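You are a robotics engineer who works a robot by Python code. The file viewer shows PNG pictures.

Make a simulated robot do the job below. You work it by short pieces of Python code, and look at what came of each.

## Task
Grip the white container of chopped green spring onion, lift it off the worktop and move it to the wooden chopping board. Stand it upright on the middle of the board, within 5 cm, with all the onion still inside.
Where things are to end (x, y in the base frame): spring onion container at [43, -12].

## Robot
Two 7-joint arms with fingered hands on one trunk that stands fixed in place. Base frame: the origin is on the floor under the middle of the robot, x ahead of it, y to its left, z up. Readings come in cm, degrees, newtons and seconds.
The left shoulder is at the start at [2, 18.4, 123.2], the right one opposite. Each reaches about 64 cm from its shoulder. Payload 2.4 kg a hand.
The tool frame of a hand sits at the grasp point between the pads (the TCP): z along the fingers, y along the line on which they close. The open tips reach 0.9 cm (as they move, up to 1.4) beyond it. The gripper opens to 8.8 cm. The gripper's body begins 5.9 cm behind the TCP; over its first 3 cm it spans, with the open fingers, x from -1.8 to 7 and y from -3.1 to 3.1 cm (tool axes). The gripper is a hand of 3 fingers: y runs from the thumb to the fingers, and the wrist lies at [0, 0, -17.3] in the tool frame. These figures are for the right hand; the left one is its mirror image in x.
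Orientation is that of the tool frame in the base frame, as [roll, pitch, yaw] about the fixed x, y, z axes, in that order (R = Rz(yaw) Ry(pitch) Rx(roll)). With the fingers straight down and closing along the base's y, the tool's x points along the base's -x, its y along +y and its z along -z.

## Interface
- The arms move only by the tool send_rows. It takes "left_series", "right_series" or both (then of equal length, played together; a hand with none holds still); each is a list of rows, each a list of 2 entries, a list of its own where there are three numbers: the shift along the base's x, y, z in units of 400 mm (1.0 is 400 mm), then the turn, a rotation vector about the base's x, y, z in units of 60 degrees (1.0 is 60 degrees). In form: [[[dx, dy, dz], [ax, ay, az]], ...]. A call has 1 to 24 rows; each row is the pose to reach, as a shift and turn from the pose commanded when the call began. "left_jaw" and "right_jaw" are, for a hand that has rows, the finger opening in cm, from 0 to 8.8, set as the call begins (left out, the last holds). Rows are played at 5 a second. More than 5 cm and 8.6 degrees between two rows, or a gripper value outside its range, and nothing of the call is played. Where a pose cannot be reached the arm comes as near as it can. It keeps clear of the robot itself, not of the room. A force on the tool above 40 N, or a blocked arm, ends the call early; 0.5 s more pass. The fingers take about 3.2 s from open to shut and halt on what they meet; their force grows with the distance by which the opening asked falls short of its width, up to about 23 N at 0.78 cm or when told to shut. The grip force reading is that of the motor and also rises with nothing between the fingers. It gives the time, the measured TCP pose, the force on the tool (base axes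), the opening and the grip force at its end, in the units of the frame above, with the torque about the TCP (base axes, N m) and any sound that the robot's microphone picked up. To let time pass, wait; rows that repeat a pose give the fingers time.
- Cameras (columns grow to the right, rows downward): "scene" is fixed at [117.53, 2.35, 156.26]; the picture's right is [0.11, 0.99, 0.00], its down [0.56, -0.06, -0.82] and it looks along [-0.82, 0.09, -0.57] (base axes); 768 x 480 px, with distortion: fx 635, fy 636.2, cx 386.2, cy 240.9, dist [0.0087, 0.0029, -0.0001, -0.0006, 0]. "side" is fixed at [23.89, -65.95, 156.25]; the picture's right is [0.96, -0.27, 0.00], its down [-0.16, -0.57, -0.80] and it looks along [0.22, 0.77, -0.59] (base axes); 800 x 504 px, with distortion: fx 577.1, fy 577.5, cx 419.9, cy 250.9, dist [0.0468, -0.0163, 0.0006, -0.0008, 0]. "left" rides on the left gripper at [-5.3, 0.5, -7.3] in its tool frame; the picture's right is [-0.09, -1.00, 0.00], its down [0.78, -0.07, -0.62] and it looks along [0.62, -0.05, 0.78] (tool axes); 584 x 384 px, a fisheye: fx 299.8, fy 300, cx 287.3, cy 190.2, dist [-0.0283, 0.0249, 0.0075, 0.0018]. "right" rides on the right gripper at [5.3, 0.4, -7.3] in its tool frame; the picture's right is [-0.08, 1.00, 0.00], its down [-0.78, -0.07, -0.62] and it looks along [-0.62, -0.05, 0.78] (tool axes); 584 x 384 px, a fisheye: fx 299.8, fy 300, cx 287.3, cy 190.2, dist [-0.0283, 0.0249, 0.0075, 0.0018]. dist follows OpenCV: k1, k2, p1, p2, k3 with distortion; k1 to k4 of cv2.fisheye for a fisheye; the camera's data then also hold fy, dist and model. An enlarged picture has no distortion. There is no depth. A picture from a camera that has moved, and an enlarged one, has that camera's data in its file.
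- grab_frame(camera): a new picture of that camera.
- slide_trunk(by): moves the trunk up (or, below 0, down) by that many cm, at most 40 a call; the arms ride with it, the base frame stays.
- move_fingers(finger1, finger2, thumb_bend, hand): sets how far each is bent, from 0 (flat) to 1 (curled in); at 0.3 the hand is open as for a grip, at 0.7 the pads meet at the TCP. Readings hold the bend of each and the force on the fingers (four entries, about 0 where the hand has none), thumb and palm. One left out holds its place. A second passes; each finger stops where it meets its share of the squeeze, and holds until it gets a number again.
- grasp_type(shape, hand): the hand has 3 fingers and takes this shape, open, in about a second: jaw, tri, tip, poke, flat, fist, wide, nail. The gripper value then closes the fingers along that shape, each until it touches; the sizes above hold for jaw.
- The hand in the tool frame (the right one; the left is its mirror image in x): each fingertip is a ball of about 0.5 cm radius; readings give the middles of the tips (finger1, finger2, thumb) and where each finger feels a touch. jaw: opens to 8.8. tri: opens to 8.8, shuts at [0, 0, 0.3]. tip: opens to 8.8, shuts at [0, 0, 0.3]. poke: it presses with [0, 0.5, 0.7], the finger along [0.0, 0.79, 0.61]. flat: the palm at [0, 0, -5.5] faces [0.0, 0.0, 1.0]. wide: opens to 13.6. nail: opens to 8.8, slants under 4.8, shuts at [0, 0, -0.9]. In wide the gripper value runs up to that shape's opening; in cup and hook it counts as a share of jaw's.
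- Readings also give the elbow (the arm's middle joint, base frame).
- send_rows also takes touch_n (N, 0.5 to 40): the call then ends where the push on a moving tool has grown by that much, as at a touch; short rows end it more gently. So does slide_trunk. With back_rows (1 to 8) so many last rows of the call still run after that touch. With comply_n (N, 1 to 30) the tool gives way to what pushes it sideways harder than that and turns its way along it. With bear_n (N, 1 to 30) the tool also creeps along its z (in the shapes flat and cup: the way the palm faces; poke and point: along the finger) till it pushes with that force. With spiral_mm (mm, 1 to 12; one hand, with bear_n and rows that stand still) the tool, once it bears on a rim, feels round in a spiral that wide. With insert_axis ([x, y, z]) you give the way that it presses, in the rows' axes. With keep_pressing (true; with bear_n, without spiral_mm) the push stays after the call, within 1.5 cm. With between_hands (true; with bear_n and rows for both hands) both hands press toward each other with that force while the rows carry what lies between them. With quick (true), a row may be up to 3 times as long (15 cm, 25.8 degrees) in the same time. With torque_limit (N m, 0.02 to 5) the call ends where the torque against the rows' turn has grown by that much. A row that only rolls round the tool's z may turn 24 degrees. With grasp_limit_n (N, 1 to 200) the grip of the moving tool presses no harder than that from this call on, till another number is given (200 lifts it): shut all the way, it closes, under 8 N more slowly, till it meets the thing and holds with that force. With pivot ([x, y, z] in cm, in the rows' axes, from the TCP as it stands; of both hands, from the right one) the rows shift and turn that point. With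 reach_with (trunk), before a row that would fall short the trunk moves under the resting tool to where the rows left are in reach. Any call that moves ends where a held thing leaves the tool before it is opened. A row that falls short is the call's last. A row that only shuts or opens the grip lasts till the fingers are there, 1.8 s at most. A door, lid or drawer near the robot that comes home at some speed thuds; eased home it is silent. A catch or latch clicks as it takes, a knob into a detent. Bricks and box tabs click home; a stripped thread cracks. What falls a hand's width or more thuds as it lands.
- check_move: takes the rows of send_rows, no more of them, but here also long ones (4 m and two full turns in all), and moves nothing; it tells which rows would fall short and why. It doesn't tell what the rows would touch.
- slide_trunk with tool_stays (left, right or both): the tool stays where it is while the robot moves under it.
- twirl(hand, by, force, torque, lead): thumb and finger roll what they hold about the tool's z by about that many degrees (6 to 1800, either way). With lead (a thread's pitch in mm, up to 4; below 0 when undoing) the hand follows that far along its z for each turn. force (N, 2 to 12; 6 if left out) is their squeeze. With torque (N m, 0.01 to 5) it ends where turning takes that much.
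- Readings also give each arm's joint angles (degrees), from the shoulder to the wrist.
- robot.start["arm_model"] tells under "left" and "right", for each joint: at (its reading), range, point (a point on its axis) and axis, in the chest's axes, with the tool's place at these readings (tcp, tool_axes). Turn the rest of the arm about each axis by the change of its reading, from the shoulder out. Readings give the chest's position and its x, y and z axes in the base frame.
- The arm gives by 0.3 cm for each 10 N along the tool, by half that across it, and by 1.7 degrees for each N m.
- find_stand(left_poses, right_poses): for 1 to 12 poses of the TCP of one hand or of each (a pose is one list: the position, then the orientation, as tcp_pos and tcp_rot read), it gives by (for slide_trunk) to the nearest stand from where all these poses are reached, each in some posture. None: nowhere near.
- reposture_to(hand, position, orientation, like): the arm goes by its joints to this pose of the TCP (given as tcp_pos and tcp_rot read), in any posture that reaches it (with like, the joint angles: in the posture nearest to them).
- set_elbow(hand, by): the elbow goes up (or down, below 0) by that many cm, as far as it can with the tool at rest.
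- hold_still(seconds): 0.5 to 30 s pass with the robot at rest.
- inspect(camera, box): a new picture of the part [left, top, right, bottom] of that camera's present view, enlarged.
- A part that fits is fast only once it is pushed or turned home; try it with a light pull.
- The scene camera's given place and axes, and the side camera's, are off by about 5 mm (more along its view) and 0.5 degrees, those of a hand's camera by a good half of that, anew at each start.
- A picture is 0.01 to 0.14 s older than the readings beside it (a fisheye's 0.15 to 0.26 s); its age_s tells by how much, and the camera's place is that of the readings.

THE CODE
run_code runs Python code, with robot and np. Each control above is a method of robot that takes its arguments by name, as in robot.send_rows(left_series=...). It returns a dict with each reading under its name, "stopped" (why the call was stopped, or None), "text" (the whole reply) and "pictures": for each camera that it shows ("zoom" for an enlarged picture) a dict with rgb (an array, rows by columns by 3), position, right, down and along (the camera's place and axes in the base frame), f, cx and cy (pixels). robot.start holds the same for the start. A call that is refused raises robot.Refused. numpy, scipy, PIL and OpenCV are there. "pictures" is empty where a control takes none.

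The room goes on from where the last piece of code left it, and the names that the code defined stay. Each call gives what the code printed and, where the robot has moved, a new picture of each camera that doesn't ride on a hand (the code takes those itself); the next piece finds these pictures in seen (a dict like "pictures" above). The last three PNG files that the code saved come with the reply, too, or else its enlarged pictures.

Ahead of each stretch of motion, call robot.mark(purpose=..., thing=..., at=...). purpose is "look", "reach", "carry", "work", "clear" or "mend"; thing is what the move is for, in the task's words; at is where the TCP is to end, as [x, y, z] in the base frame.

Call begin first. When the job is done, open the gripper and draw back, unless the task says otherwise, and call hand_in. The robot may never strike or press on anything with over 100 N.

Request:
begin()

```text
The code runs in /workdir/runs/start0.
clock: 0.0
left_tcp_pos: [13.87, 44.04, 114.16]
left_tcp_rot: [180.0, 0.0, 180.0]
left_force: [0.3, -0.9, 1.2]
left_torque: [-0.01, -0.02, -0.01]
left_opening: 8.79
left_grasp_force: 0.1
left_shape: jaw
left_bend: [0.3, 0.3, 0.3]
left_finger forces: [0.0, 0.1, 0.1, 0.0, 0.0, 0.0]
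left_fingertips: [[-0.86, 4.91, 0.21], [0.92, 4.92, 0.3], [-0.01, -5.03, 0.35]]
left_joint angles: [145.2, 8.5, -77.9, 114.4, 39.8, -56.4, -10.5]
left_elbow: [15.89, 24.36, 142.04]
right_tcp_pos: [27.56, 1.76, 116.25]
right_tcp_rot: [180.0, 0.0, -179.9]
right_force: [1.1, -0.2, 0.3]
right_torque: [0.03, 0.01, -0.02]
right_opening: 8.77
right_grasp_force: 0.0
right_shape: jaw
right_bend: [0.3, 0.3, 0.3]
right_finger forces: [0.0, 0.0, 0.0, 0.1, 0.1, 0.0]
right_fingertips: [[0.77, 4.88, 0.32], [-0.79, 4.9, 0.36], [-0.07, -5.01, 0.23]]
right_joint angles: [145.6, -1.2, 52.3, 98.4, -29.8, -61.6, -27.6]
right_elbow: [16.57, -15.6, 141.72]
trunk travel left (down, up): [-44.6, 38.4]
chest position: [0.03, 0.02, 123.21]
chest axes: [[1.0, 0.0004, -0.0002], [-0.0004, 1.0, -0.0001], [0.0002, 0.0001, 1.0]]
at 0 s; pictures: scene, side
```

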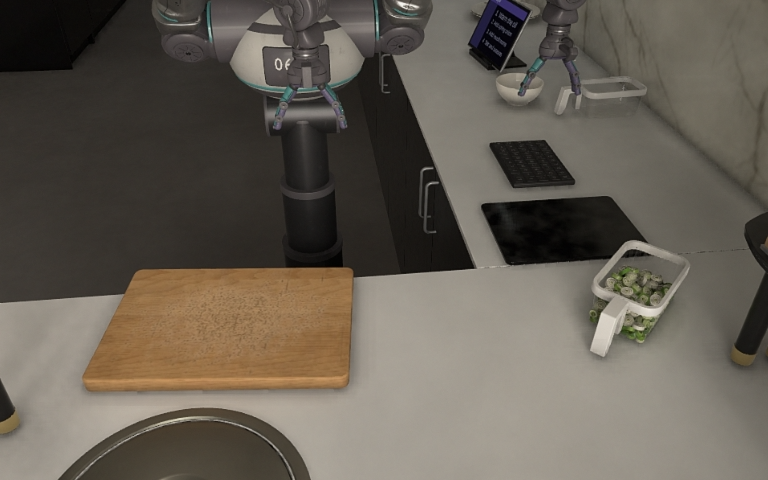

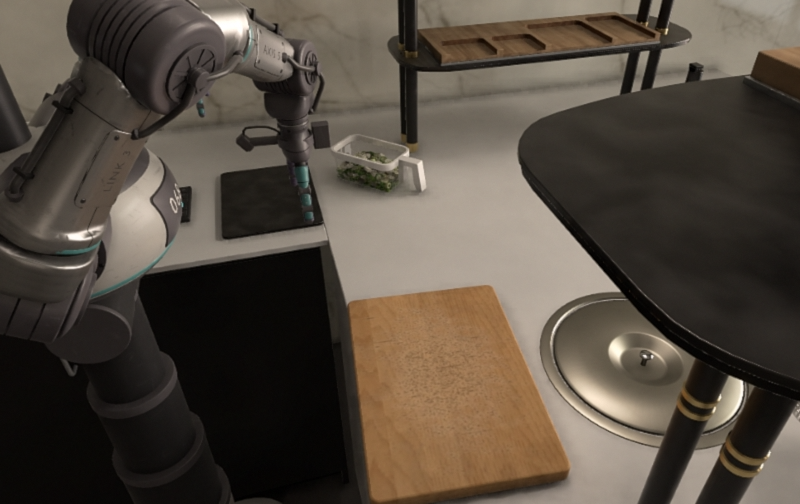

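```python
from PIL import Image
print(robot.start.keys())
for k,v in robot.start['pictures'].items():
    print(k,{a:b for a,b in v.items() if a!='rgb'})
print(robot.start['arm_model'])
z1=robot.inspect(camera='scene',box=[560,220,720,370])
z2=robot.inspect(camera='side',box=[315,115,445,210])
for z in (z1,z2):
    print(z['text']); print({a:b for a,b in z['pictures']['zoom'].items() if a!='rgb'}, z['pictures']['zoom']['rgb'].shape)
```

```text
dict_keys(['stopped', 'text', 'clock', 'left_tcp_pos', 'left_tcp_rot', 'left_force', 'left_torque', 'left_opening', 'left_grasp_force', 'left_shape', 'left_bend', 'left_finger forces', 'left_fingertips', 'left_joint angles', 'left_elbow', 'right_tcp_pos', 'right_tcp_rot', 'right_force', 'right_torque', 'right_opening', 'right_grasp_force', 'right_shape', 'right_bend', 'right_finger forces', 'right_fingertips', 'right_joint angles', 'right_elbow', 'trunk travel left (down, up)', 'chest position', 'chest axes', 'pictures', 'arm_model'])
scene {'position': array([117.53,   2.35, 156.26]), 'right': array([0.113 , 0.9936, 0.    ]), 'down': array([ 0.5632, -0.064 , -0.8238]), 'along': array([-0.8186,  0.0931, -0.5668]), 'f': 635.0, 'cx': 386.2, 'cy': 240.9, 'fy': 636.2, 'dist': array([ 0.0087,  0.0029, -0.0001, -0.0006,  0.    ]), 'model': 'radial', 'age_s': 0.071}
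right {'position': array([ 22.22,   2.08, 123.41]), 'right': array([8.230e-02, 9.967e-01, 9.000e-04]), 'down': array([ 0.7806, -0.0651,  0.6215]), 'along': array([ 0.6195, -0.0504, -0.7833]), 'f': 299.8, 'cx': 287.3, 'cy': 190.2, 'fy': 300.0, 'dist': array([-0.0283,  0.0249,  0.0075,  0.0018]), 'model': 'fisheye', 'age_s': 0.194}
left {'position': array([ 19.07,  44.64, 121.51]), 'right': array([ 8.720e-02, -9.962e-01, -7.000e-04]), 'down': array([-0.78  , -0.0688,  0.622 ]), 'along': array([-0.6197, -0.0537, -0.783 ]), 'f': 299.8, 'cx': 287.3, 'cy': 190.2, 'fy': 300.0, 'dist': array([-0.0283,  0.0249,  0.0075,  0.0018]), 'model': 'fisheye', 'age_s': 0.216}
side {'position': array([ 23.89, -65.95, 156.25]), 'right': array([ 0.9616, -0.2743,  0.    ]), 'down': array([-0.1631, -0.5717, -0.8041]), 'along': array([ 0.2206,  0.7733, -0.5945]), 'f': 577.1, 'cx': 419.9, 'cy': 250.9, 'fy': 577.5, 'dist': array([ 0.0468, -0.0163,  0.0006, -0.0008,  0.    ]), 'model': 'radial', 'age_s': 0.052}
{'left': {'at': [145.15, 8.52, -77.86, 114.45, 39.79, -56.38, -10.52], 'range': [[-66.0, 170.0], [-23.0, 147.0], [-147.0, 147.0], [2.0, 144.0], [-164.0, 164.0], [-115.0, 115.0], [-172.0, 172.0]], 'point': [[1.97, 12.3, 0.02], [1.97, 18.42, 0.03], [6.03, 19.48, 5.85], [15.72, 24.49, 18.82], [16.09, 31.68, 16.58], [13.81, 43.98, 8.27], [13.81, 43.98, 2.77]], 'axis': [[0.0, -1.0, -0.0001], [-0.8208, -0.0001, 0.5712], [-0.5649, -0.1481, -0.8117], [-0.8202, 0.208, 0.5329], [0.152, -0.8189, 0.5535], [0.9832, 0.1826, 0.0002], [-0.0001, -0.0003, 1.0]], 'slides': [False, False, False, False, False, False, False], 'tcp': [13.81, 43.98, -9.04], 'tool_axes': [[-1.0, 0.0, -0.0001], [0.0, 1.0, 0.0003], [0.0001, 0.0003, -1.0]]}, 'right': {'at': [145.59, -1.22, 52.32, 98.36, -29.8, -61.58, -27.64], 'range':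 [[-66.0, 170.0], [-23.0, 147.0], [-147.0, 147.0], [2.0, 144.0], [-164.0, 164.0], [-115.0, 115.0], [-172.0, 172.0]], 'point': [[1.97, -12.33, 0.02], [1.97, -18.45, 0.02], [6.03, -18.29, 5.94], [16.78, -15.87, 18.81], [21.31, -10.0, 17.46], [27.43, 1.71, 10.32], [27.44, 1.71, 4.82]], 'axis': [[0.0, -1.0, -0.0001], [0.8251, 0.0001, -0.565], [0.5648, 0.0212, 0.8249], [-0.6604, 0.6111, 0.4365], [0.4075, 0.7798, -0.4753], [0.8865, -0.4627, 0.0009], [0.0012, 0.0003, -1.0]], 'slides': [False, False, False, False, False, False, False], 'tcp': [27.45, 1.71, -6.99], 'tool_axes': [[-1.0, -0.0015, -0.0012], [-0.0015, 1.0, 0.0003], [0.0012, 0.0003, -1.0]]}}
3.21 times; it has an f, cx and cy of its own
{'position': array([117.53,   2.35, 156.26]), 'right': array([0.113 , 0.9936, 0.    ]), 'down': array([ 0.5632, -0.064 , -0.8238]), 'along': array([-0.8186,  0.0931, -0.5668]), 'f': 2037.6, 'cx': -429.5, 'cy': 66.8, 'age_s': 0.071} (480, 768, 3)
5.34 times; it has an f, cx and cy of its own
{'position': array([ 23.89, -65.95, 156.25]), 'right': array([ 0.9616, -0.2743,  0.    ]), 'down': array([-0.1631, -0.5717, -0.8041]), 'along': array([ 0.2206,  0.7733, -0.5945]), 'f': 3079.1, 'cx': 612.2, 'cy': 723.1, 'age_s': 0.052} (506, 800, 3)
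at 0 s; pictures: 002_zoom.png, 003_zoom.png
```

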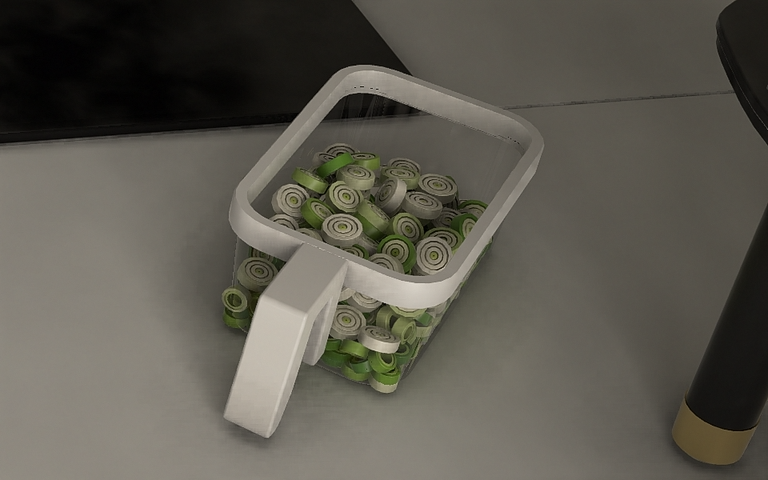

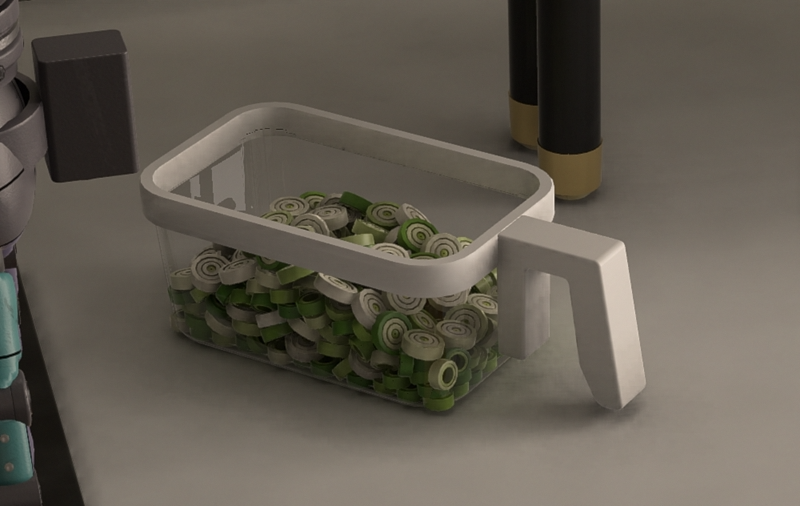

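```python
import cv2
Z1=z1['pictures']['zoom'];Z2=z2['pictures']['zoom']
def ray(c,u,v):
    fy=c.get('fy',c['f'])
    if 'dist' in c:
        K=np.array([[c['f'],0,c['cx']],[0,fy,c['cy']],[0,0,1.]])
        p=np.array([[[u,v]]],float)
        q=(cv2.fisheye.undistortPoints(p,K,np.array(c['dist'])) if c.get('model')=='fisheye' else cv2.undistortPoints(p,K,np.array(c['dist'])))[0,0]
    else: q=[(u-c['cx'])/c['f'],(v-c['cy'])/fy]
    d=c['along']+q[0]*c['right']+q[1]*c['down']
    return np.array(c['position']),d/np.linalg.norm(d)
def tri(*rs):
    A=np.zeros((3,3));b=np.zeros(3)
    for o,d in rs:
        M=np.eye(3)-np.outer(d,d);A+=M;b+=M@o
    p=np.linalg.solve(A,b)
    return p,max(np.linalg.norm(np.cross(p-o,d)) for o,d in rs)
def onz(c,u,v,z):
    o,d=ray(c,u,v);return o+d*(z-o[2])/d[2]
def proj(c,P):
    P=np.atleast_2d(P)-c['position']
    X=np.stack([P@c['right'],P@c['down'],P@c['along']],1)
    fy=c.get('fy',c['f'])
    K=np.array([[c['f'],0,c['cx']],[0,fy,c['cy']],[0,0,1.]])
    if c.get('model')=='fisheye':
        return cv2.fisheye.projectPoints(X[None],np.zeros(3),np.zeros(3),K,np.array(c['dist']))[0][0]
    return cv2.projectPoints(X,np.zeros(3),np.zeros(3),K,np.array(c.get('dist',np.zeros(5))))[0][:,0]
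np.set_printoptions(precision=2,suppress=True)
for a,b in [((303,243),(499,234)),((347,261),(524,215)),((261,293),(600,262)),((306,312),(624,242)),((224,415),(622,408)),((270,437),(646,385)),((385,392),(440,411))]:
    print(tri(ray(Z1,*a),ray(Z2,*b)))
S=robot.start['pictures']['scene'];D=robot.start['pictures']['side']
print('board')
for a,b in [((352,268),(349,302)),((348,380),(491,285)),((84,380),(570,468))]:
    print(tri(ray(S,*a),ray(D,*b)))
z3=robot.inspect(camera='scene',box=[60,240,380,420])
z4=robot.inspect(camera='side',box=[320,270,600,504])
Image.fromarray(robot.start['pictures']['left']['rgb']).save('l.png')
Image.fromarray(z3['pictures']['zoom']['rgb']).save('a.png')
Image.fromarray(z4['pictures']['zoom']['rgb']).save('b.png')
```

```text
(array([50.38, 43.35, 97.7 ]), np.float64(0.17616772733627387))
(array([51.79, 44.8 , 97.67]), np.float64(0.15724546266187395))
(array([53.65, 39.99, 97.76]), np.float64(0.07922149283698672))
(array([55.06, 41.44, 97.74]), np.float64(0.0657806107974659))
(array([54.39, 39.27, 91.27]), np.float64(0.1102758974958935))
(array([55.89, 40.84, 91.22]), np.float64(0.13015904192443029))
(array([48.98, 50.43, 85.97]), np.float64(0.2280454223211551))
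board
(array([32.41,  6.37, 92.43]), np.float64(0.16114032293286235))
(array([56.89,  4.23, 92.09]), np.float64(0.2969739750628006))
(array([ 53.17, -31.11,  92.31]), np.float64(0.1982445730735939))
at 0 s; pictures: l.png, a.png, b.png
```

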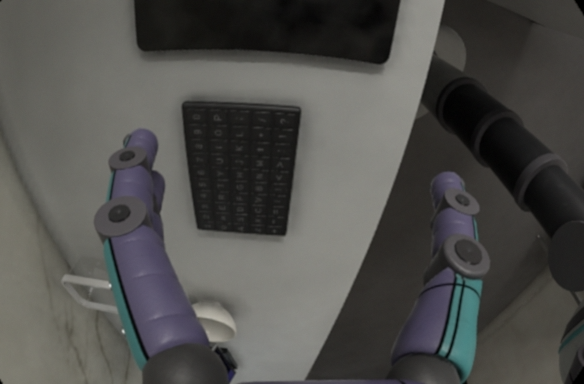

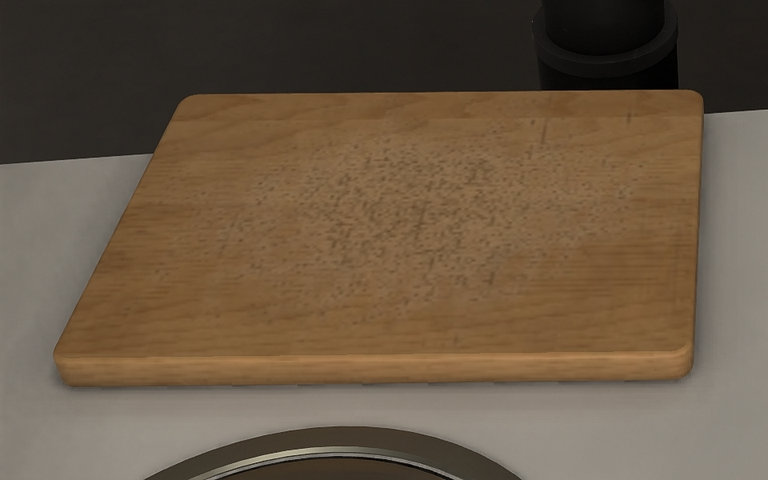

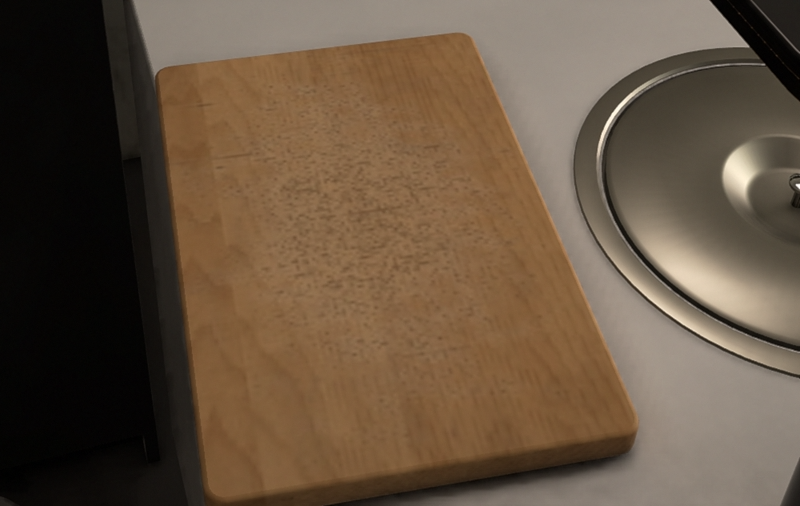

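```python
def ortho(c,z,x0,x1,y0,y1,s=30):
    xs=np.arange(x0,x1,1/s);ys=np.arange(y1,y0,-1/s)
    X,Y=np.meshgrid(xs,ys)
    P=np.stack([X.ravel(),Y.ravel(),np.full(X.size,z)],1)
    uv=proj(c,P).reshape(*X.shape,2).astype(np.float32)
    im=cv2.remap(np.ascontiguousarray(c['rgb']),uv[...,0],uv[...,1],cv2.INTER_LINEAR)
    for x in range(int(np.ceil(x0/5)*5),int(x1),5):
        cv2.line(im,(int((x-x0)*s),0),(int((x-x0)*s),im.shape[0]),(255,0,0),1);cv2.putText(im,str(x),(int((x-x0)*s)+2,12),0,0.45,(255,255,0),1)
    for y in range(int(np.ceil(y0/5)*5),int(y1),5):
        cv2.line(im,(0,int((y1-y)*s)),(im.shape[1],int((y1-y)*s)),(255,0,0),1);cv2.putText(im,str(y),(2,int((y1-y)*s)-2),0,0.45,(255,255,0),1)
    return im
a=ortho(Z1,97.75,35,60,36,61);b=ortho(Z2,97.75,35,60,36,61)
Image.fromarray(np.hstack([a,b])).save('a.png')
Z3=z3['pictures']['zoom'];Z4=z4['pictures']['zoom']
for a,b in [((704,90),(155,66)),((692,350),(470,31)),((50,356),(642,432)),((184,95),(206,504))]:
    print(tri(ray(Z3,*a),ray(Z4,*b)))
print('leg',tri(ray(Z1,712,455),ray(Z2,570,190)))
z5=robot.inspect(camera='side',box=[360,0,720,220])
z6=robot.inspect(camera='scene',box=[560,160,768,400])
Image.fromarray(z5['pictures']['zoom']['rgb']).save('b.png')
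Image.fromarray(z6['pictures']['zoom']['rgb']).save('c.png')
```

```text
(array([32.27,  6.68, 92.48]), np.float64(0.25728426861237125))
(array([56.82,  4.16, 92.56]), np.float64(0.06421139395037694))
(array([ 53.13, -31.5 ,  92.53]), np.float64(0.1525804354479455))
(array([ 28.68, -29.07,  92.41]), np.float64(0.3092967805213978))
leg (array([58.1 , 60.85, 90.14]), np.float64(0.20859241003524928))
at 0 s; pictures: a.png, b.png, c.png
```

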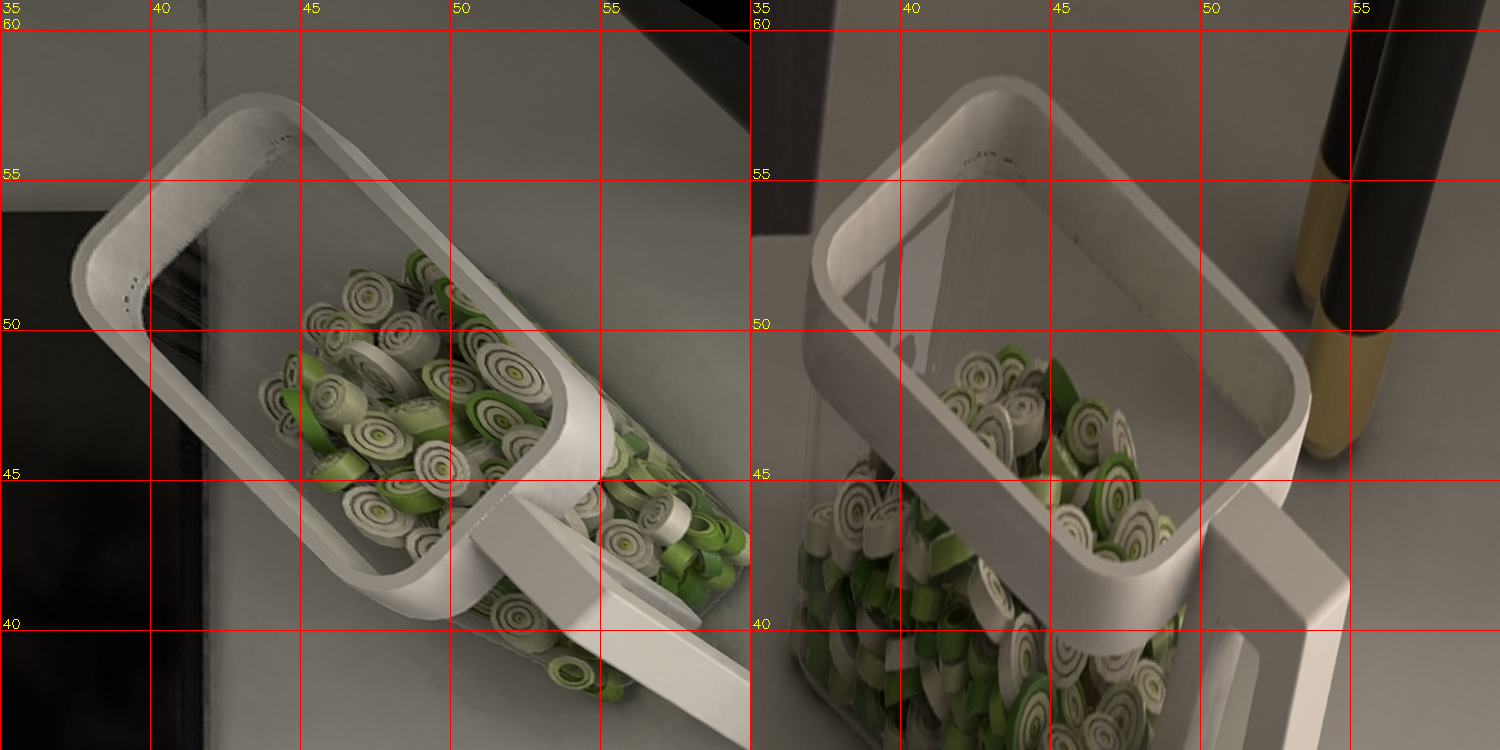

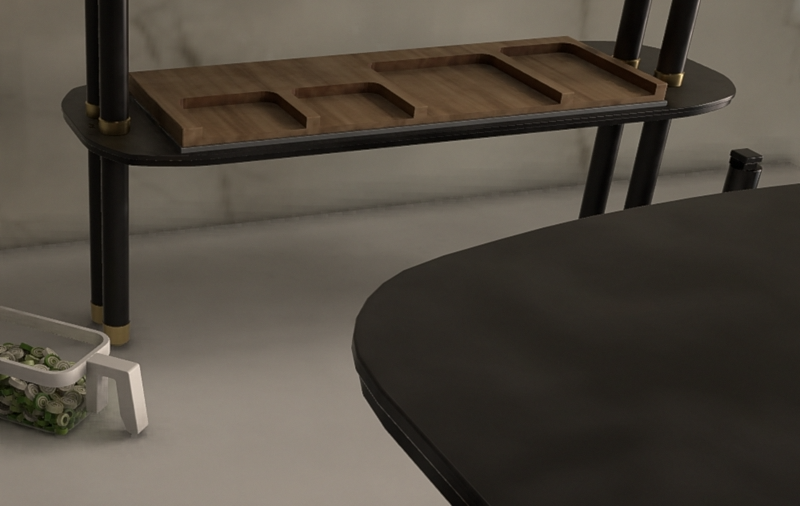

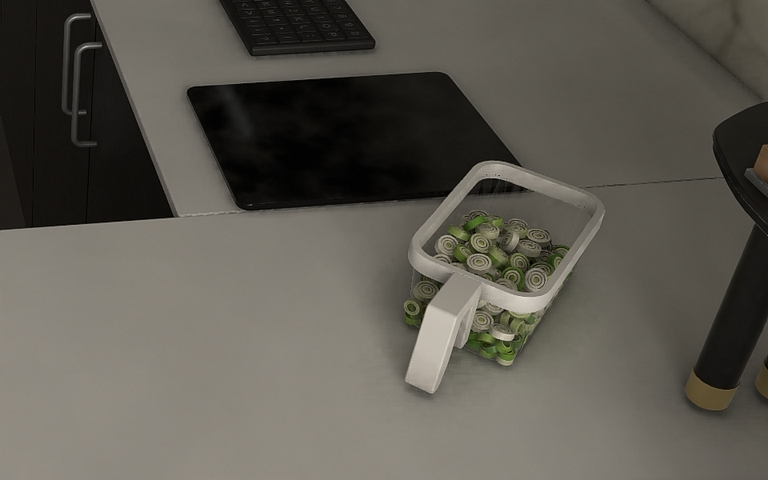

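```python
z7=robot.inspect(camera='scene',box=[250,30,370,140])
z8=robot.inspect(camera='scene',box=[500,0,610,110])
z9=robot.inspect(camera='side',box=[220,40,360,230])
from scipy.spatial.transform import Rotation as Ro
def Rtool(az,lean,flip=False):
    # closing line in the vertical plane of azimuth az, tool leaning outward along az
    a=np.radians(az);l=np.radians(lean)
    r=np.array([np.cos(a),np.sin(a),0]);up=np.array([0,0,1.])
    z=r*np.sin(l)-up*np.cos(l);y=r*np.cos(l)+up*np.sin(l)
    if flip:y=-y
    return np.stack([np.cross(y,z),y,z],1)
def eul(R):return Ro.from_matrix(R).as_euler('xyz',degrees=True)
for nm,p in [('wall',[42.2,46.6,96]),('mid',[45.9,49.5,96]),('handle',[52,43.2,96.5])]:
  for flip in (0,1):
    for lean in (0,5,10,15,20,25,30,35,40):
        r=robot.find_stand(left_poses=[list(p)+list(eul(Rtool(44.5,lean,flip)))])
        print(nm,flip,lean,r['text'].replace('\n',' ')[:100])
```

```text
wall 0 0 by: None
wall 0 5 by: None
wall 0 10 by: None
wall 0 15 by: None
wall 0 20 by: -10.0
wall 0 25 by: -10.0
wall 0 30 by: -10.0
wall 0 35 by: -10.0
wall 0 40 by: -10.0
wall 1 0 by: None
wall 1 5 by: None
wall 1 10 by: None
wall 1 15 by: None
wall 1 20 by: -10.0
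wall 1 25 by: -10.0
wall 1 30 by: -10.0
wall 1 35 by: -10.0
wall 1 40 by: -10.0
mid 0 0 by: None
mid 0 5 by: None
mid 0 10 by: None
mid 0 15 by: None
mid 0 20 by: None
mid 0 25 by: None
mid 0 30 by: None
mid 0 35 by: None
mid 0 40 by: -10.0
mid 1 0 by: None
mid 1 5 by: None
mid 1 10 by: None
mid 1 15 by: None
mid 1 20 by: None
mid 1 25 by: None
mid 1 30 by: None
mid 1 35 by: None
mid 1 40 by: -10.0
handle 0 0 by: None
handle 0 5 by: None
handle 0 10 by: None
handle 0 15 by: None
handle 0 20 by: None
handle 0 25 by: None
handle 0 30 by: None
handle 0 35 by: None
handle 0 40 by: None
handle 1 0 by: None
handle 1 5 by: None
handle 1 10 by: None
handle 1 15 by: None
handle 1 20 by: None
handle 1 25 by: None
handle 1 30 by: None
handle 1 35 by: None
handle 1 40 by: None
at 0 s; pictures: scene, side, 008_zoom.png, 009_zoom.png, 010_zoom.png
```

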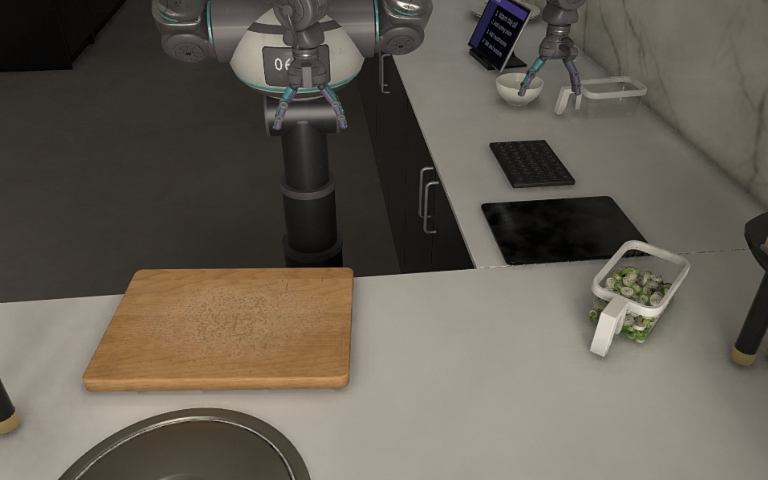

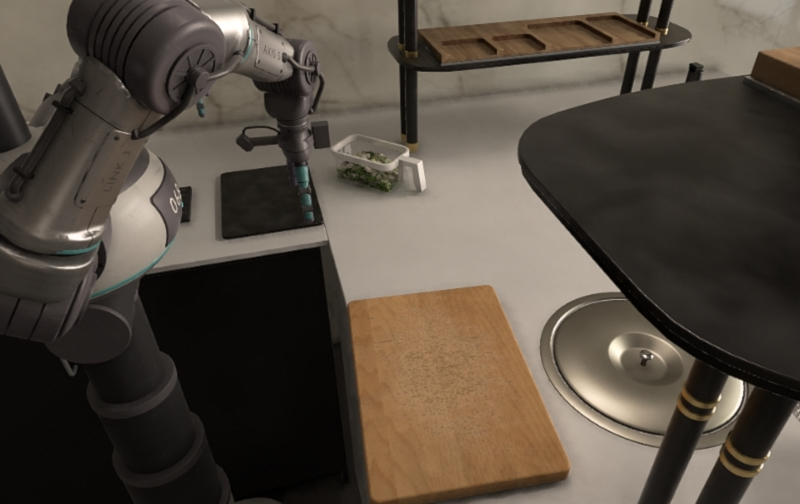

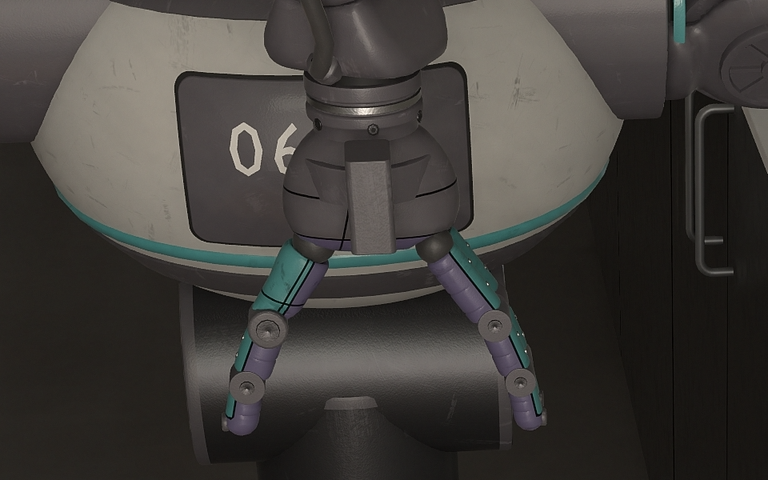

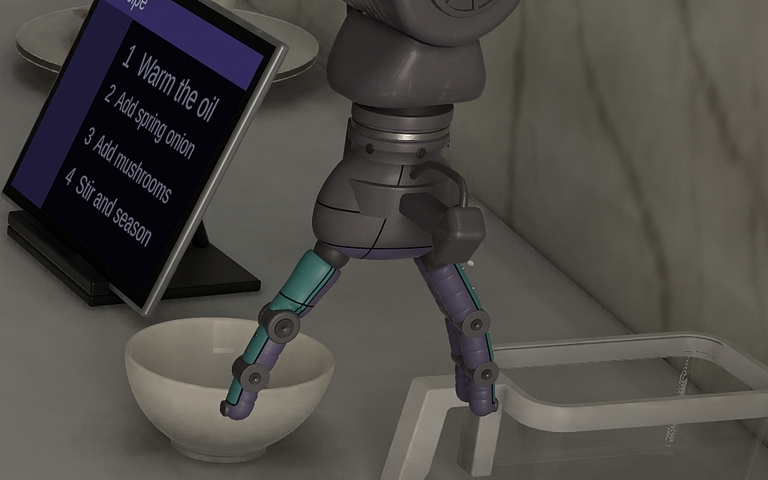

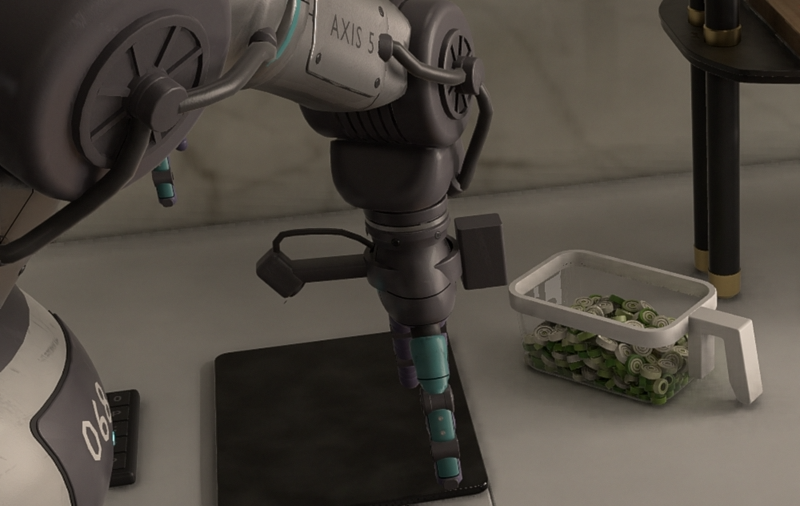

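```python
Z7=z7['pictures']['zoom']
def onplane(c,u,v,p0,n):
    o,d=ray(c,u,v);return o+d*((np.array(p0)-o)@n)/(d@n)
rp=np.array(robot.start['right_tcp_pos'])
for nm,uv,dx in [('th base',(311,247),0),('th j2',(268,329),.6),('th j3',(246,387),.55),('th tip',(243,420),0),('f base',(434,246),.8),('f j2',(494,326),1.3),('f j3',(520,383),1.3),('f tip',(528,416),.8)]:
    print(nm,onplane(Z7,*uv,rp+[dx,0,0],np.array([1.,0,0]))-rp)
cmd={h:(np.array(robot.start[h+'_tcp_pos']),Ro.from_euler('xyz',robot.start[h+'_tcp_rot'],degrees=True).as_matrix()) for h in('left','right')}
def rows(h,poses):
    p0,R0=cmd[h]
    return [[list(map(float,(np.array(p)-p0)/40)),list(map(float,Ro.from_matrix(R@R0.T).as_rotvec(degrees=True)/60))] for p,R in poses]
for lean in (25,30):
    Rg=Rtool(44.5,lean);Rp=Rtool(-18,lean)
    P=[([42,44.6,104],Rg),([43.1,45.7,95.3],Rg),([43.1,45.7,103],Rg),([42,18,104],Rtool(12,lean)),([38.6,-10.6,103],Rp),([38.6,-10.6,97.6],Rp)]
    print(lean,robot.check_move(left_series=rows('left',P[:3]))['text'])
    Rr=cmd['right'][1]
    print(lean,robot.check_move(left_series=rows('left',P),right_series=rows('right',[([18,-36,116.25],Rr)]*len(P)))['text'])
# shelf on the right
print('leg',onz(S,8,428,90.1))
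for z in (105,110,115,120): print(z,onz(D,520,155,z),onz(D,650,320,z),onz(D,740,380,z))
print('left shelf',tri(ray(z6['pictures']['zoom'],714,135),ray(z5['pictures']['zoom'],66,112)))
```

```text
th base [ 0.   -2.79  6.  ]
th j2 [ 0.6  -4.43  3.43]
th j3 [ 0.55 -5.36  1.37]
th tip [ 0.   -5.61 -0.08]
f base [0.8  1.28 6.16]
f j2 [1.3  3.13 3.47]
f j3 [1.3  3.92 1.38]
f tip [ 0.8   4.16 -0.07]
25 every row is in reach
left fingertips at the last pose, as now bent (base frame): [[46.9, 48.3, 104.8], [45.8, 49.4, 104.8], [39.9, 42.6, 100.6]]
25 every row is in reach
left fingertips at the last pose, as now bent (base frame): [[42.7, -12.8, 99.4], [43.2, -11.3, 99.4], [34.4, -9.3, 95.2]]
right fingertips at the last pose, as now bent (base frame): [[17.1, -31.1, 115.8], [18.7, -31.1, 115.8], [17.9, -41.0, 115.9]]
30 every row is in reach
left fingertips at the last pose, as now bent (base frame): [[46.8, 48.2, 105.2], [45.6, 49.3, 105.2], [40.1, 42.7, 100.2]]
30 every row is in reach
left fingertips at the last pose, as now bent (base frame): [[42.5, -12.8, 99.8], [43.0, -11.2, 99.8], [34.6, -9.4, 94.8]]
right fingertips at the last pose, as now bent (base frame): [[17.1, -31.1, 115.8], [18.7, -31.1, 115.8], [17.9, -41.0, 115.9]]
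leg [ 58.51 -39.76  90.1 ]
105 [ 69.9   25.23 105.  ] [ 67.13 -21.62 105.  ] [ 71.12 -32.93 105.  ]
110 [ 65.41  16.33 110.  ] [ 62.91 -25.95 110.  ] [ 66.51 -36.15 110.  ]
115 [ 60.93   7.44 115.  ] [ 58.69 -30.27 115.  ] [ 61.9  -39.37 115.  ]
120 [ 56.44  -1.46 120.  ] [ 54.47 -34.6  120.  ] [ 57.29 -42.59 120.  ]
left shelf (array([ 53.54,  57.19, 114.06]), np.float64(3.2953172195134455))
at 0 s; pictures: scene, side
```

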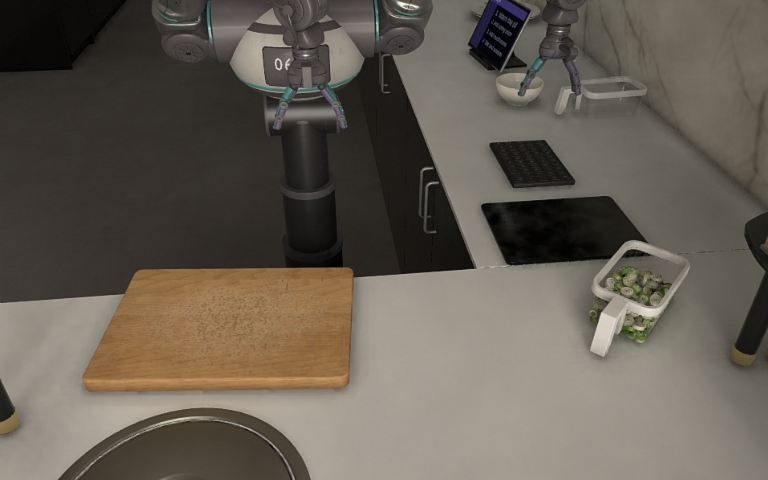

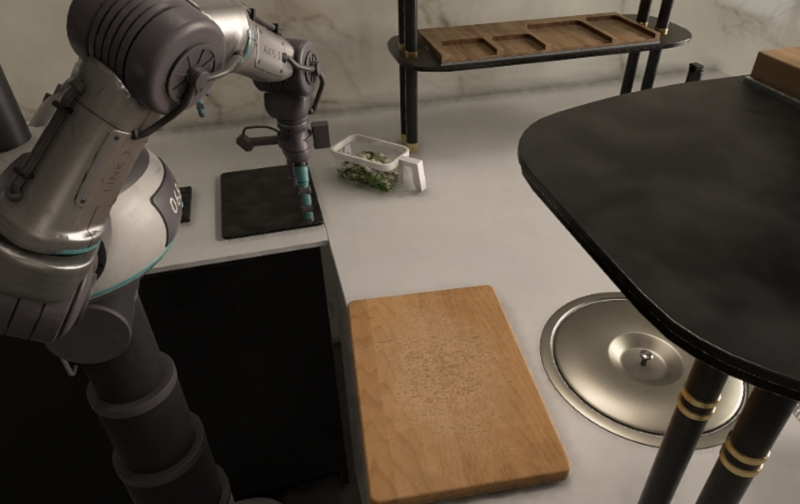

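```python
from scipy.spatial.transform import Slerp
from math import comb
def ease(t): return t*t*(3-2*t)
def bez(pts,s):
    n=len(pts)-1
    return sum(comb(n,i)*(1-s)**(n-i)*s**i*np.array(p,float) for i,p in enumerate(pts))
def path(h,via,R1,n):
    p0,R0=cmd[h]
    if R1 is None:R1=R0
    sl=Slerp([0,1],Ro.from_matrix([R0,R1]))
    return [(bez([p0]+list(via),ease(k/n)),sl(ease(k/n)).as_matrix()) for k in range(1,n+1)]
def play(L=None,Rt=None,**kw):
    a={}
    if L:a['left_series']=rows('left',L)
    if Rt:a['right_series']=rows('right',Rt)
    r=robot.send_rows(**a,**kw)
    for h,P in(('left',L),('right',Rt)):
        if P:
            cmd[h]=(np.array(P[-1][0],float),P[-1][1]) if not r['stopped'] else (np.array(r[h+'_tcp_pos']),Ro.from_euler('xyz',r[h+'_tcp_rot'],degrees=True).as_matrix())
    return r
Rg=Rtool(44.5,25)
pre=[41.9,45.0,103.0]
L=path('left',[[33,43,113],pre],Rg,16)
Rt=path('right',[[29,-22,116.25],[18,-38,116.25]],None,16)
c=robot.check_move(left_series=rows('left',L),right_series=rows('right',Rt))['text'];print(c)
if c.startswith('every row'):
    robot.mark(purpose='reach',thing='white container of chopped green spring onion',at=[43.0,46.1,96.0])
    r=play(L,Rt,left_jaw=4.4);print(r['text'])
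    H=robot.grab_frame(camera='left')['pictures']['left']
    Image.fromarray(H['rgb']).resize((1168,768),Image.LANCZOS).save('a.png')
    A1=robot.inspect(camera='scene',box=[540,190,720,370])['pictures']['zoom']
    A2=robot.inspect(camera='side',box=[300,95,445,210])['pictures']['zoom']
    Image.fromarray(A1['rgb']).save('b.png');Image.fromarray(A2['rgb']).save('c.png')
```

```text
every row is in reach
left fingertips at the last pose, as now bent (base frame): [[45.7, 47.6, 104.8], [44.6, 48.7, 104.8], [38.7, 41.9, 100.6]]
right fingertips at the last pose, as now bent (base frame): [[17.1, -33.1, 115.8], [18.7, -33.1, 115.8], [17.9, -43.0, 115.9]]
clock: 4.4
left_tcp_pos: [41.95, 44.81, 102.98]
left_tcp_rot: [155.3, 0.1, 134.7]
left_force: [-1.0, 0.7, 0.3]
left_torque: [0.02, 0.02, 0.0]
left_opening: 4.36
left_grasp_force: 0.0
left_shape: jaw
left_bend: [0.5, 0.5, 0.5]
left_finger forces: [0.2, 0.0, 0.1, 0.1, 0.1, 0.0]
left_fingertips: [[-0.81, 2.7, 0.25], [0.85, 2.73, 0.35], [0.01, -2.84, 0.23]]
left_joint angles: [110.6, 11.6, -42.0, 68.1, 52.7, -31.9, -17.4]
left_elbow: [24.02, 24.87, 129.41]
right_tcp_pos: [18.0, -38.1, 116.16]
right_tcp_rot: [-179.8, 0.1, -179.8]
right_force: [-0.5, -1.3, 0.0]
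right_torque: [0.02, 0.01, 0.01]
right_opening: 8.77
right_grasp_force: 0.1
right_shape: jaw
right_bend: [0.3, 0.3, 0.3]
right_finger forces: [0.0, 0.0, 0.0, 0.0, 0.1, 0.1]
right_fingertips: [[0.77, 4.88, 0.32], [-0.79, 4.9, 0.36], [-0.07, -5.01, 0.23]]
right_joint angles: [99.1, 104.0, 109.5, 121.0, -76.6, -115.2, -70.6]
right_elbow: [-1.93, -42.09, 123.99]
left joints allow a turn about the tool's z of: [220.0, -200.0]
right joints allow a turn about the tool's z of: [240.0, -100.0]
trunk travel left (down, up): [-44.6, 38.4]
chest position: [0.03, 0.0, 123.21]
chest axes: [[1.0, 0.0, -0.0002], [0.0, 1.0, 0.0001], [0.0002, -0.0001, 1.0]]
at 4 s; pictures: scene, side, a.png, b.png, c.png
```

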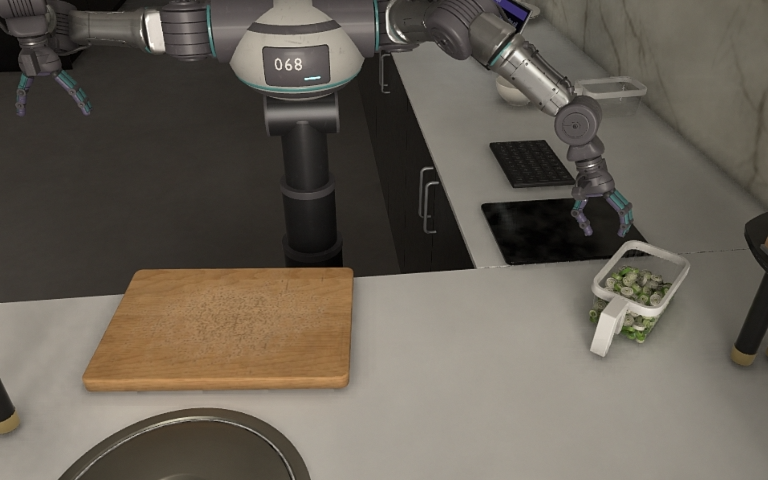

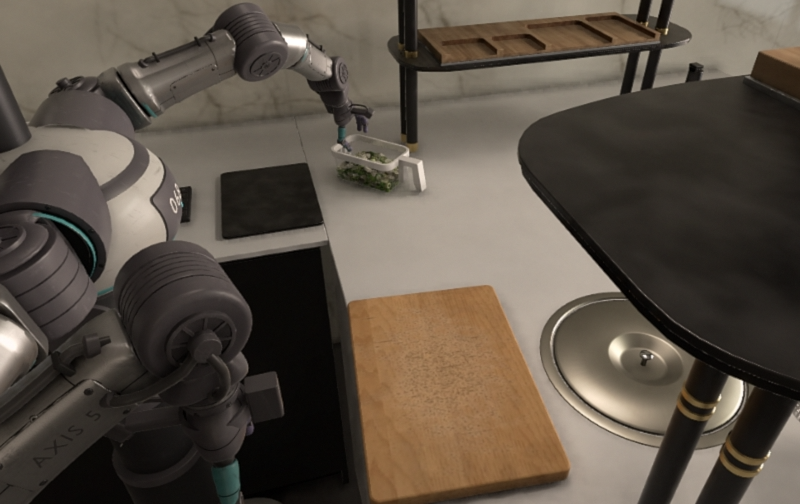

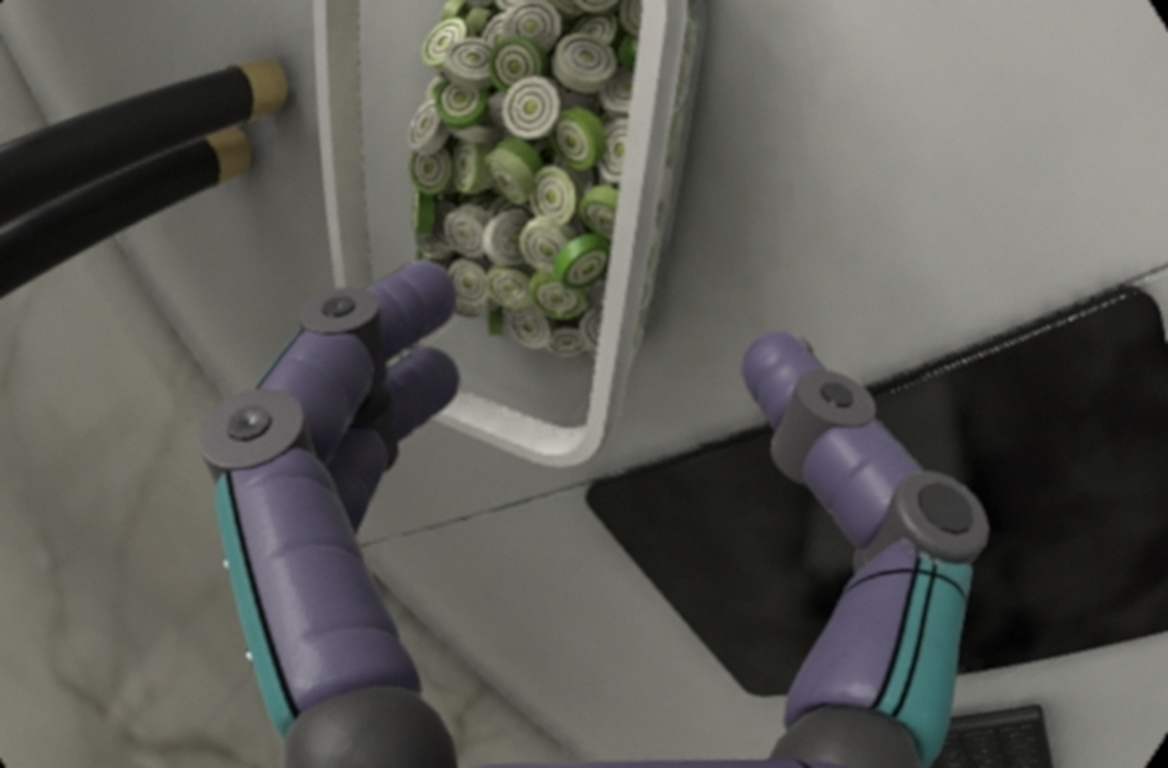

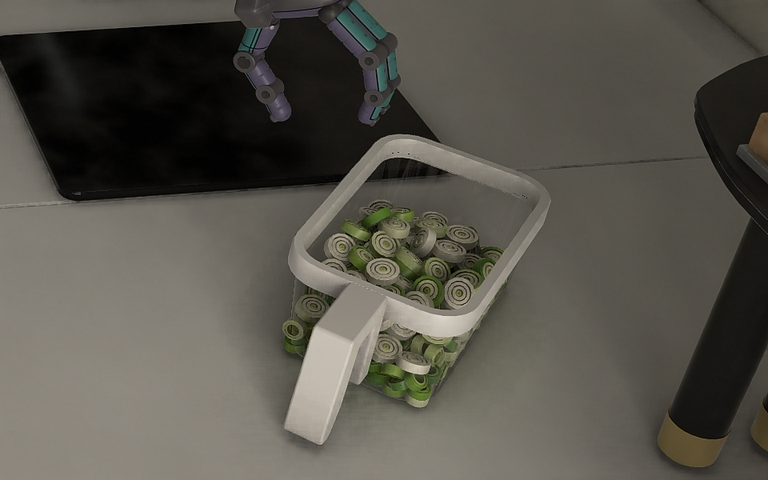

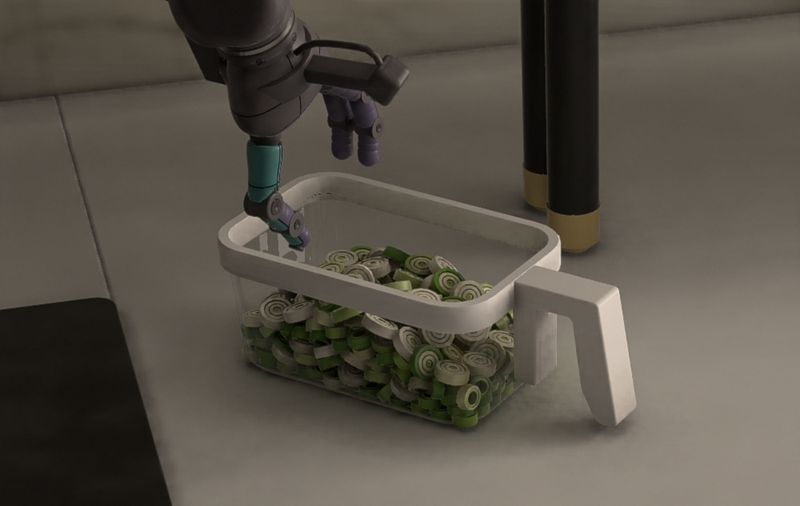

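```python
def pose(r,h='left'):return np.array(r[h+'_tcp_pos']),Ro.from_euler('xyz',r[h+'_tcp_rot'],degrees=True).as_matrix()
p,R=pose(r)
tips=p+np.array(r['left_fingertips'])@R.T
print(tips)
print(proj(A1,tips),proj(A2,tips),proj(H,tips)*2)
print('thumb',tri(ray(A1,281,112),ray(A2,299,238)),'f1',tri(ray(A1,369,116),ray(A2,368,155)))
u=np.array([np.cos(np.radians(-45.5)),np.sin(np.radians(-45.5)),0]);w=np.array([-u[1],u[0],0])
for z in (97.5,97.75,98,98.3):
    print(z)
    for nm,uv in [('near in',(643,10)),('near in',(617,200)),('near in',(594,380)),('near out',(667,10)),('near out',(638,200)),('near out',(611,380)),('far out',(314,10)),('far out',(325,200)),('far in',(327,10)),('back out',(500,447))]:
        q=onz(H,uv[0]/2-.25,uv[1]/2-.25,z);print('  ',nm,q,round(q@u,2),round(q@w,2))
print('fixed cams: centre',np.array([45.5,49.9,0])@u,np.array([45.5,49.9,0])@w)
print('onion',tri(ray(Z1,342,228),ray(H,531/2,106/2)))
Image.fromarray(np.hstack([ortho(H,97.9,35,60,36,61),ortho(A1,97.75,35,60,36,61)])).save('a.png')
```

```text
[[ 44.34  46.03 103.88]
 [ 43.22  47.26 103.8 ]
 [ 40.18  43.07 101.58]]
[[376.49 119.94]
 [388.87 108.62]
 [288.62 116.18]] [[378.17 159.4 ]
 [350.33 153.21]
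 [307.28 240.65]] [[406.27 265.71]
 [413.04 352.66]
 [760.62 338.29]]
thumb (array([ 39.81,  42.78, 101.79]), np.float64(0.12487119097188103)) f1 (array([ 43.9 ,  45.84, 104.07]), np.float64(0.1837554963363837))
97.5
   near in [46.19 42.72 97.5 ] 1.9 62.89
   near in [43.09 45.93 97.5 ] -2.56 62.93
   near in [39.35 49.7  97.5 ] -7.87 62.9
   near out [45.88 42.31 97.5 ] 1.98 62.38
   near out [42.82 45.49 97.5 ] -2.43 62.43
   near out [39.14 49.22 97.5 ] -7.67 62.41
   far out [52.84 49.74 97.5 ] 1.56 72.56
   far out [48.61 54.11 97.5 ] -4.52 72.59
   far in [52.44 49.37 97.5 ] 1.54 72.01
   back out [38.58 54.72 97.5 ] -11.99 65.87
97.75
   near in [46.14 42.66 97.75] 1.91 62.81
   near in [43.1  45.81 97.75] -2.46 62.85
   near in [39.43 49.5  97.75] -7.67 62.82
   near out [45.83 42.25 97.75] 1.99 62.31
   near out [42.84 45.37 97.75] -2.33 62.36
   near out [39.23 49.02 97.75] -7.47 62.34
   far out [52.66 49.54 97.75] 1.58 72.28
   far out [48.51 53.82 97.75] -4.39 72.32
   far in [52.26 49.17 97.75] 1.56 71.74
   back out [38.68 54.42 97.75] -11.7 65.73
98
   near in [46.08 42.59 98.  ] 1.92 62.72
   near in [43.11 45.68 98.  ] -2.36 62.76
   near in [39.52 49.29 98.  ] -7.46 62.73
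   near out [45.79 42.2  98.  ] 2.0 62.23
   near out [42.86 45.25 98.  ] -2.24 62.28
   near out [39.32 48.83 98.  ] -7.27 62.27
   far out [52.47 49.33 98.  ] 1.59 72.0
   far out [48.4  53.52 98.  ] -4.25 72.04
   far in [52.08 48.97 98.  ] 1.57 71.48
   back out [38.78 54.11 98.  ] -11.41 65.59
98.3
   near in [46.02 42.52 98.3 ] 1.93 62.62
   near in [43.12 45.52 98.3 ] -2.24 62.66
   near in [39.62 49.05 98.3 ] -7.21 62.63
   near out [45.73 42.13 98.3 ] 2.01 62.15
   near out [42.87 45.11 98.3 ] -2.12 62.19
   near out [39.43 48.59 98.3 ] -7.03 62.18
   far out [52.25 49.08 98.3 ] 1.61 71.67
   far out [48.28 53.17 98.3 ] -4.08 71.71
   far in [51.87 48.74 98.3 ] 1.59 71.16
   back out [38.9  53.74 98.3 ] -11.06 65.42
fixed cams: centre -3.6998258871504435 67.42826772507782
onion (array([46.56, 47.52, 94.97]), np.float64(0.11627972284351855))
at 4 s; pictures: a.png
```

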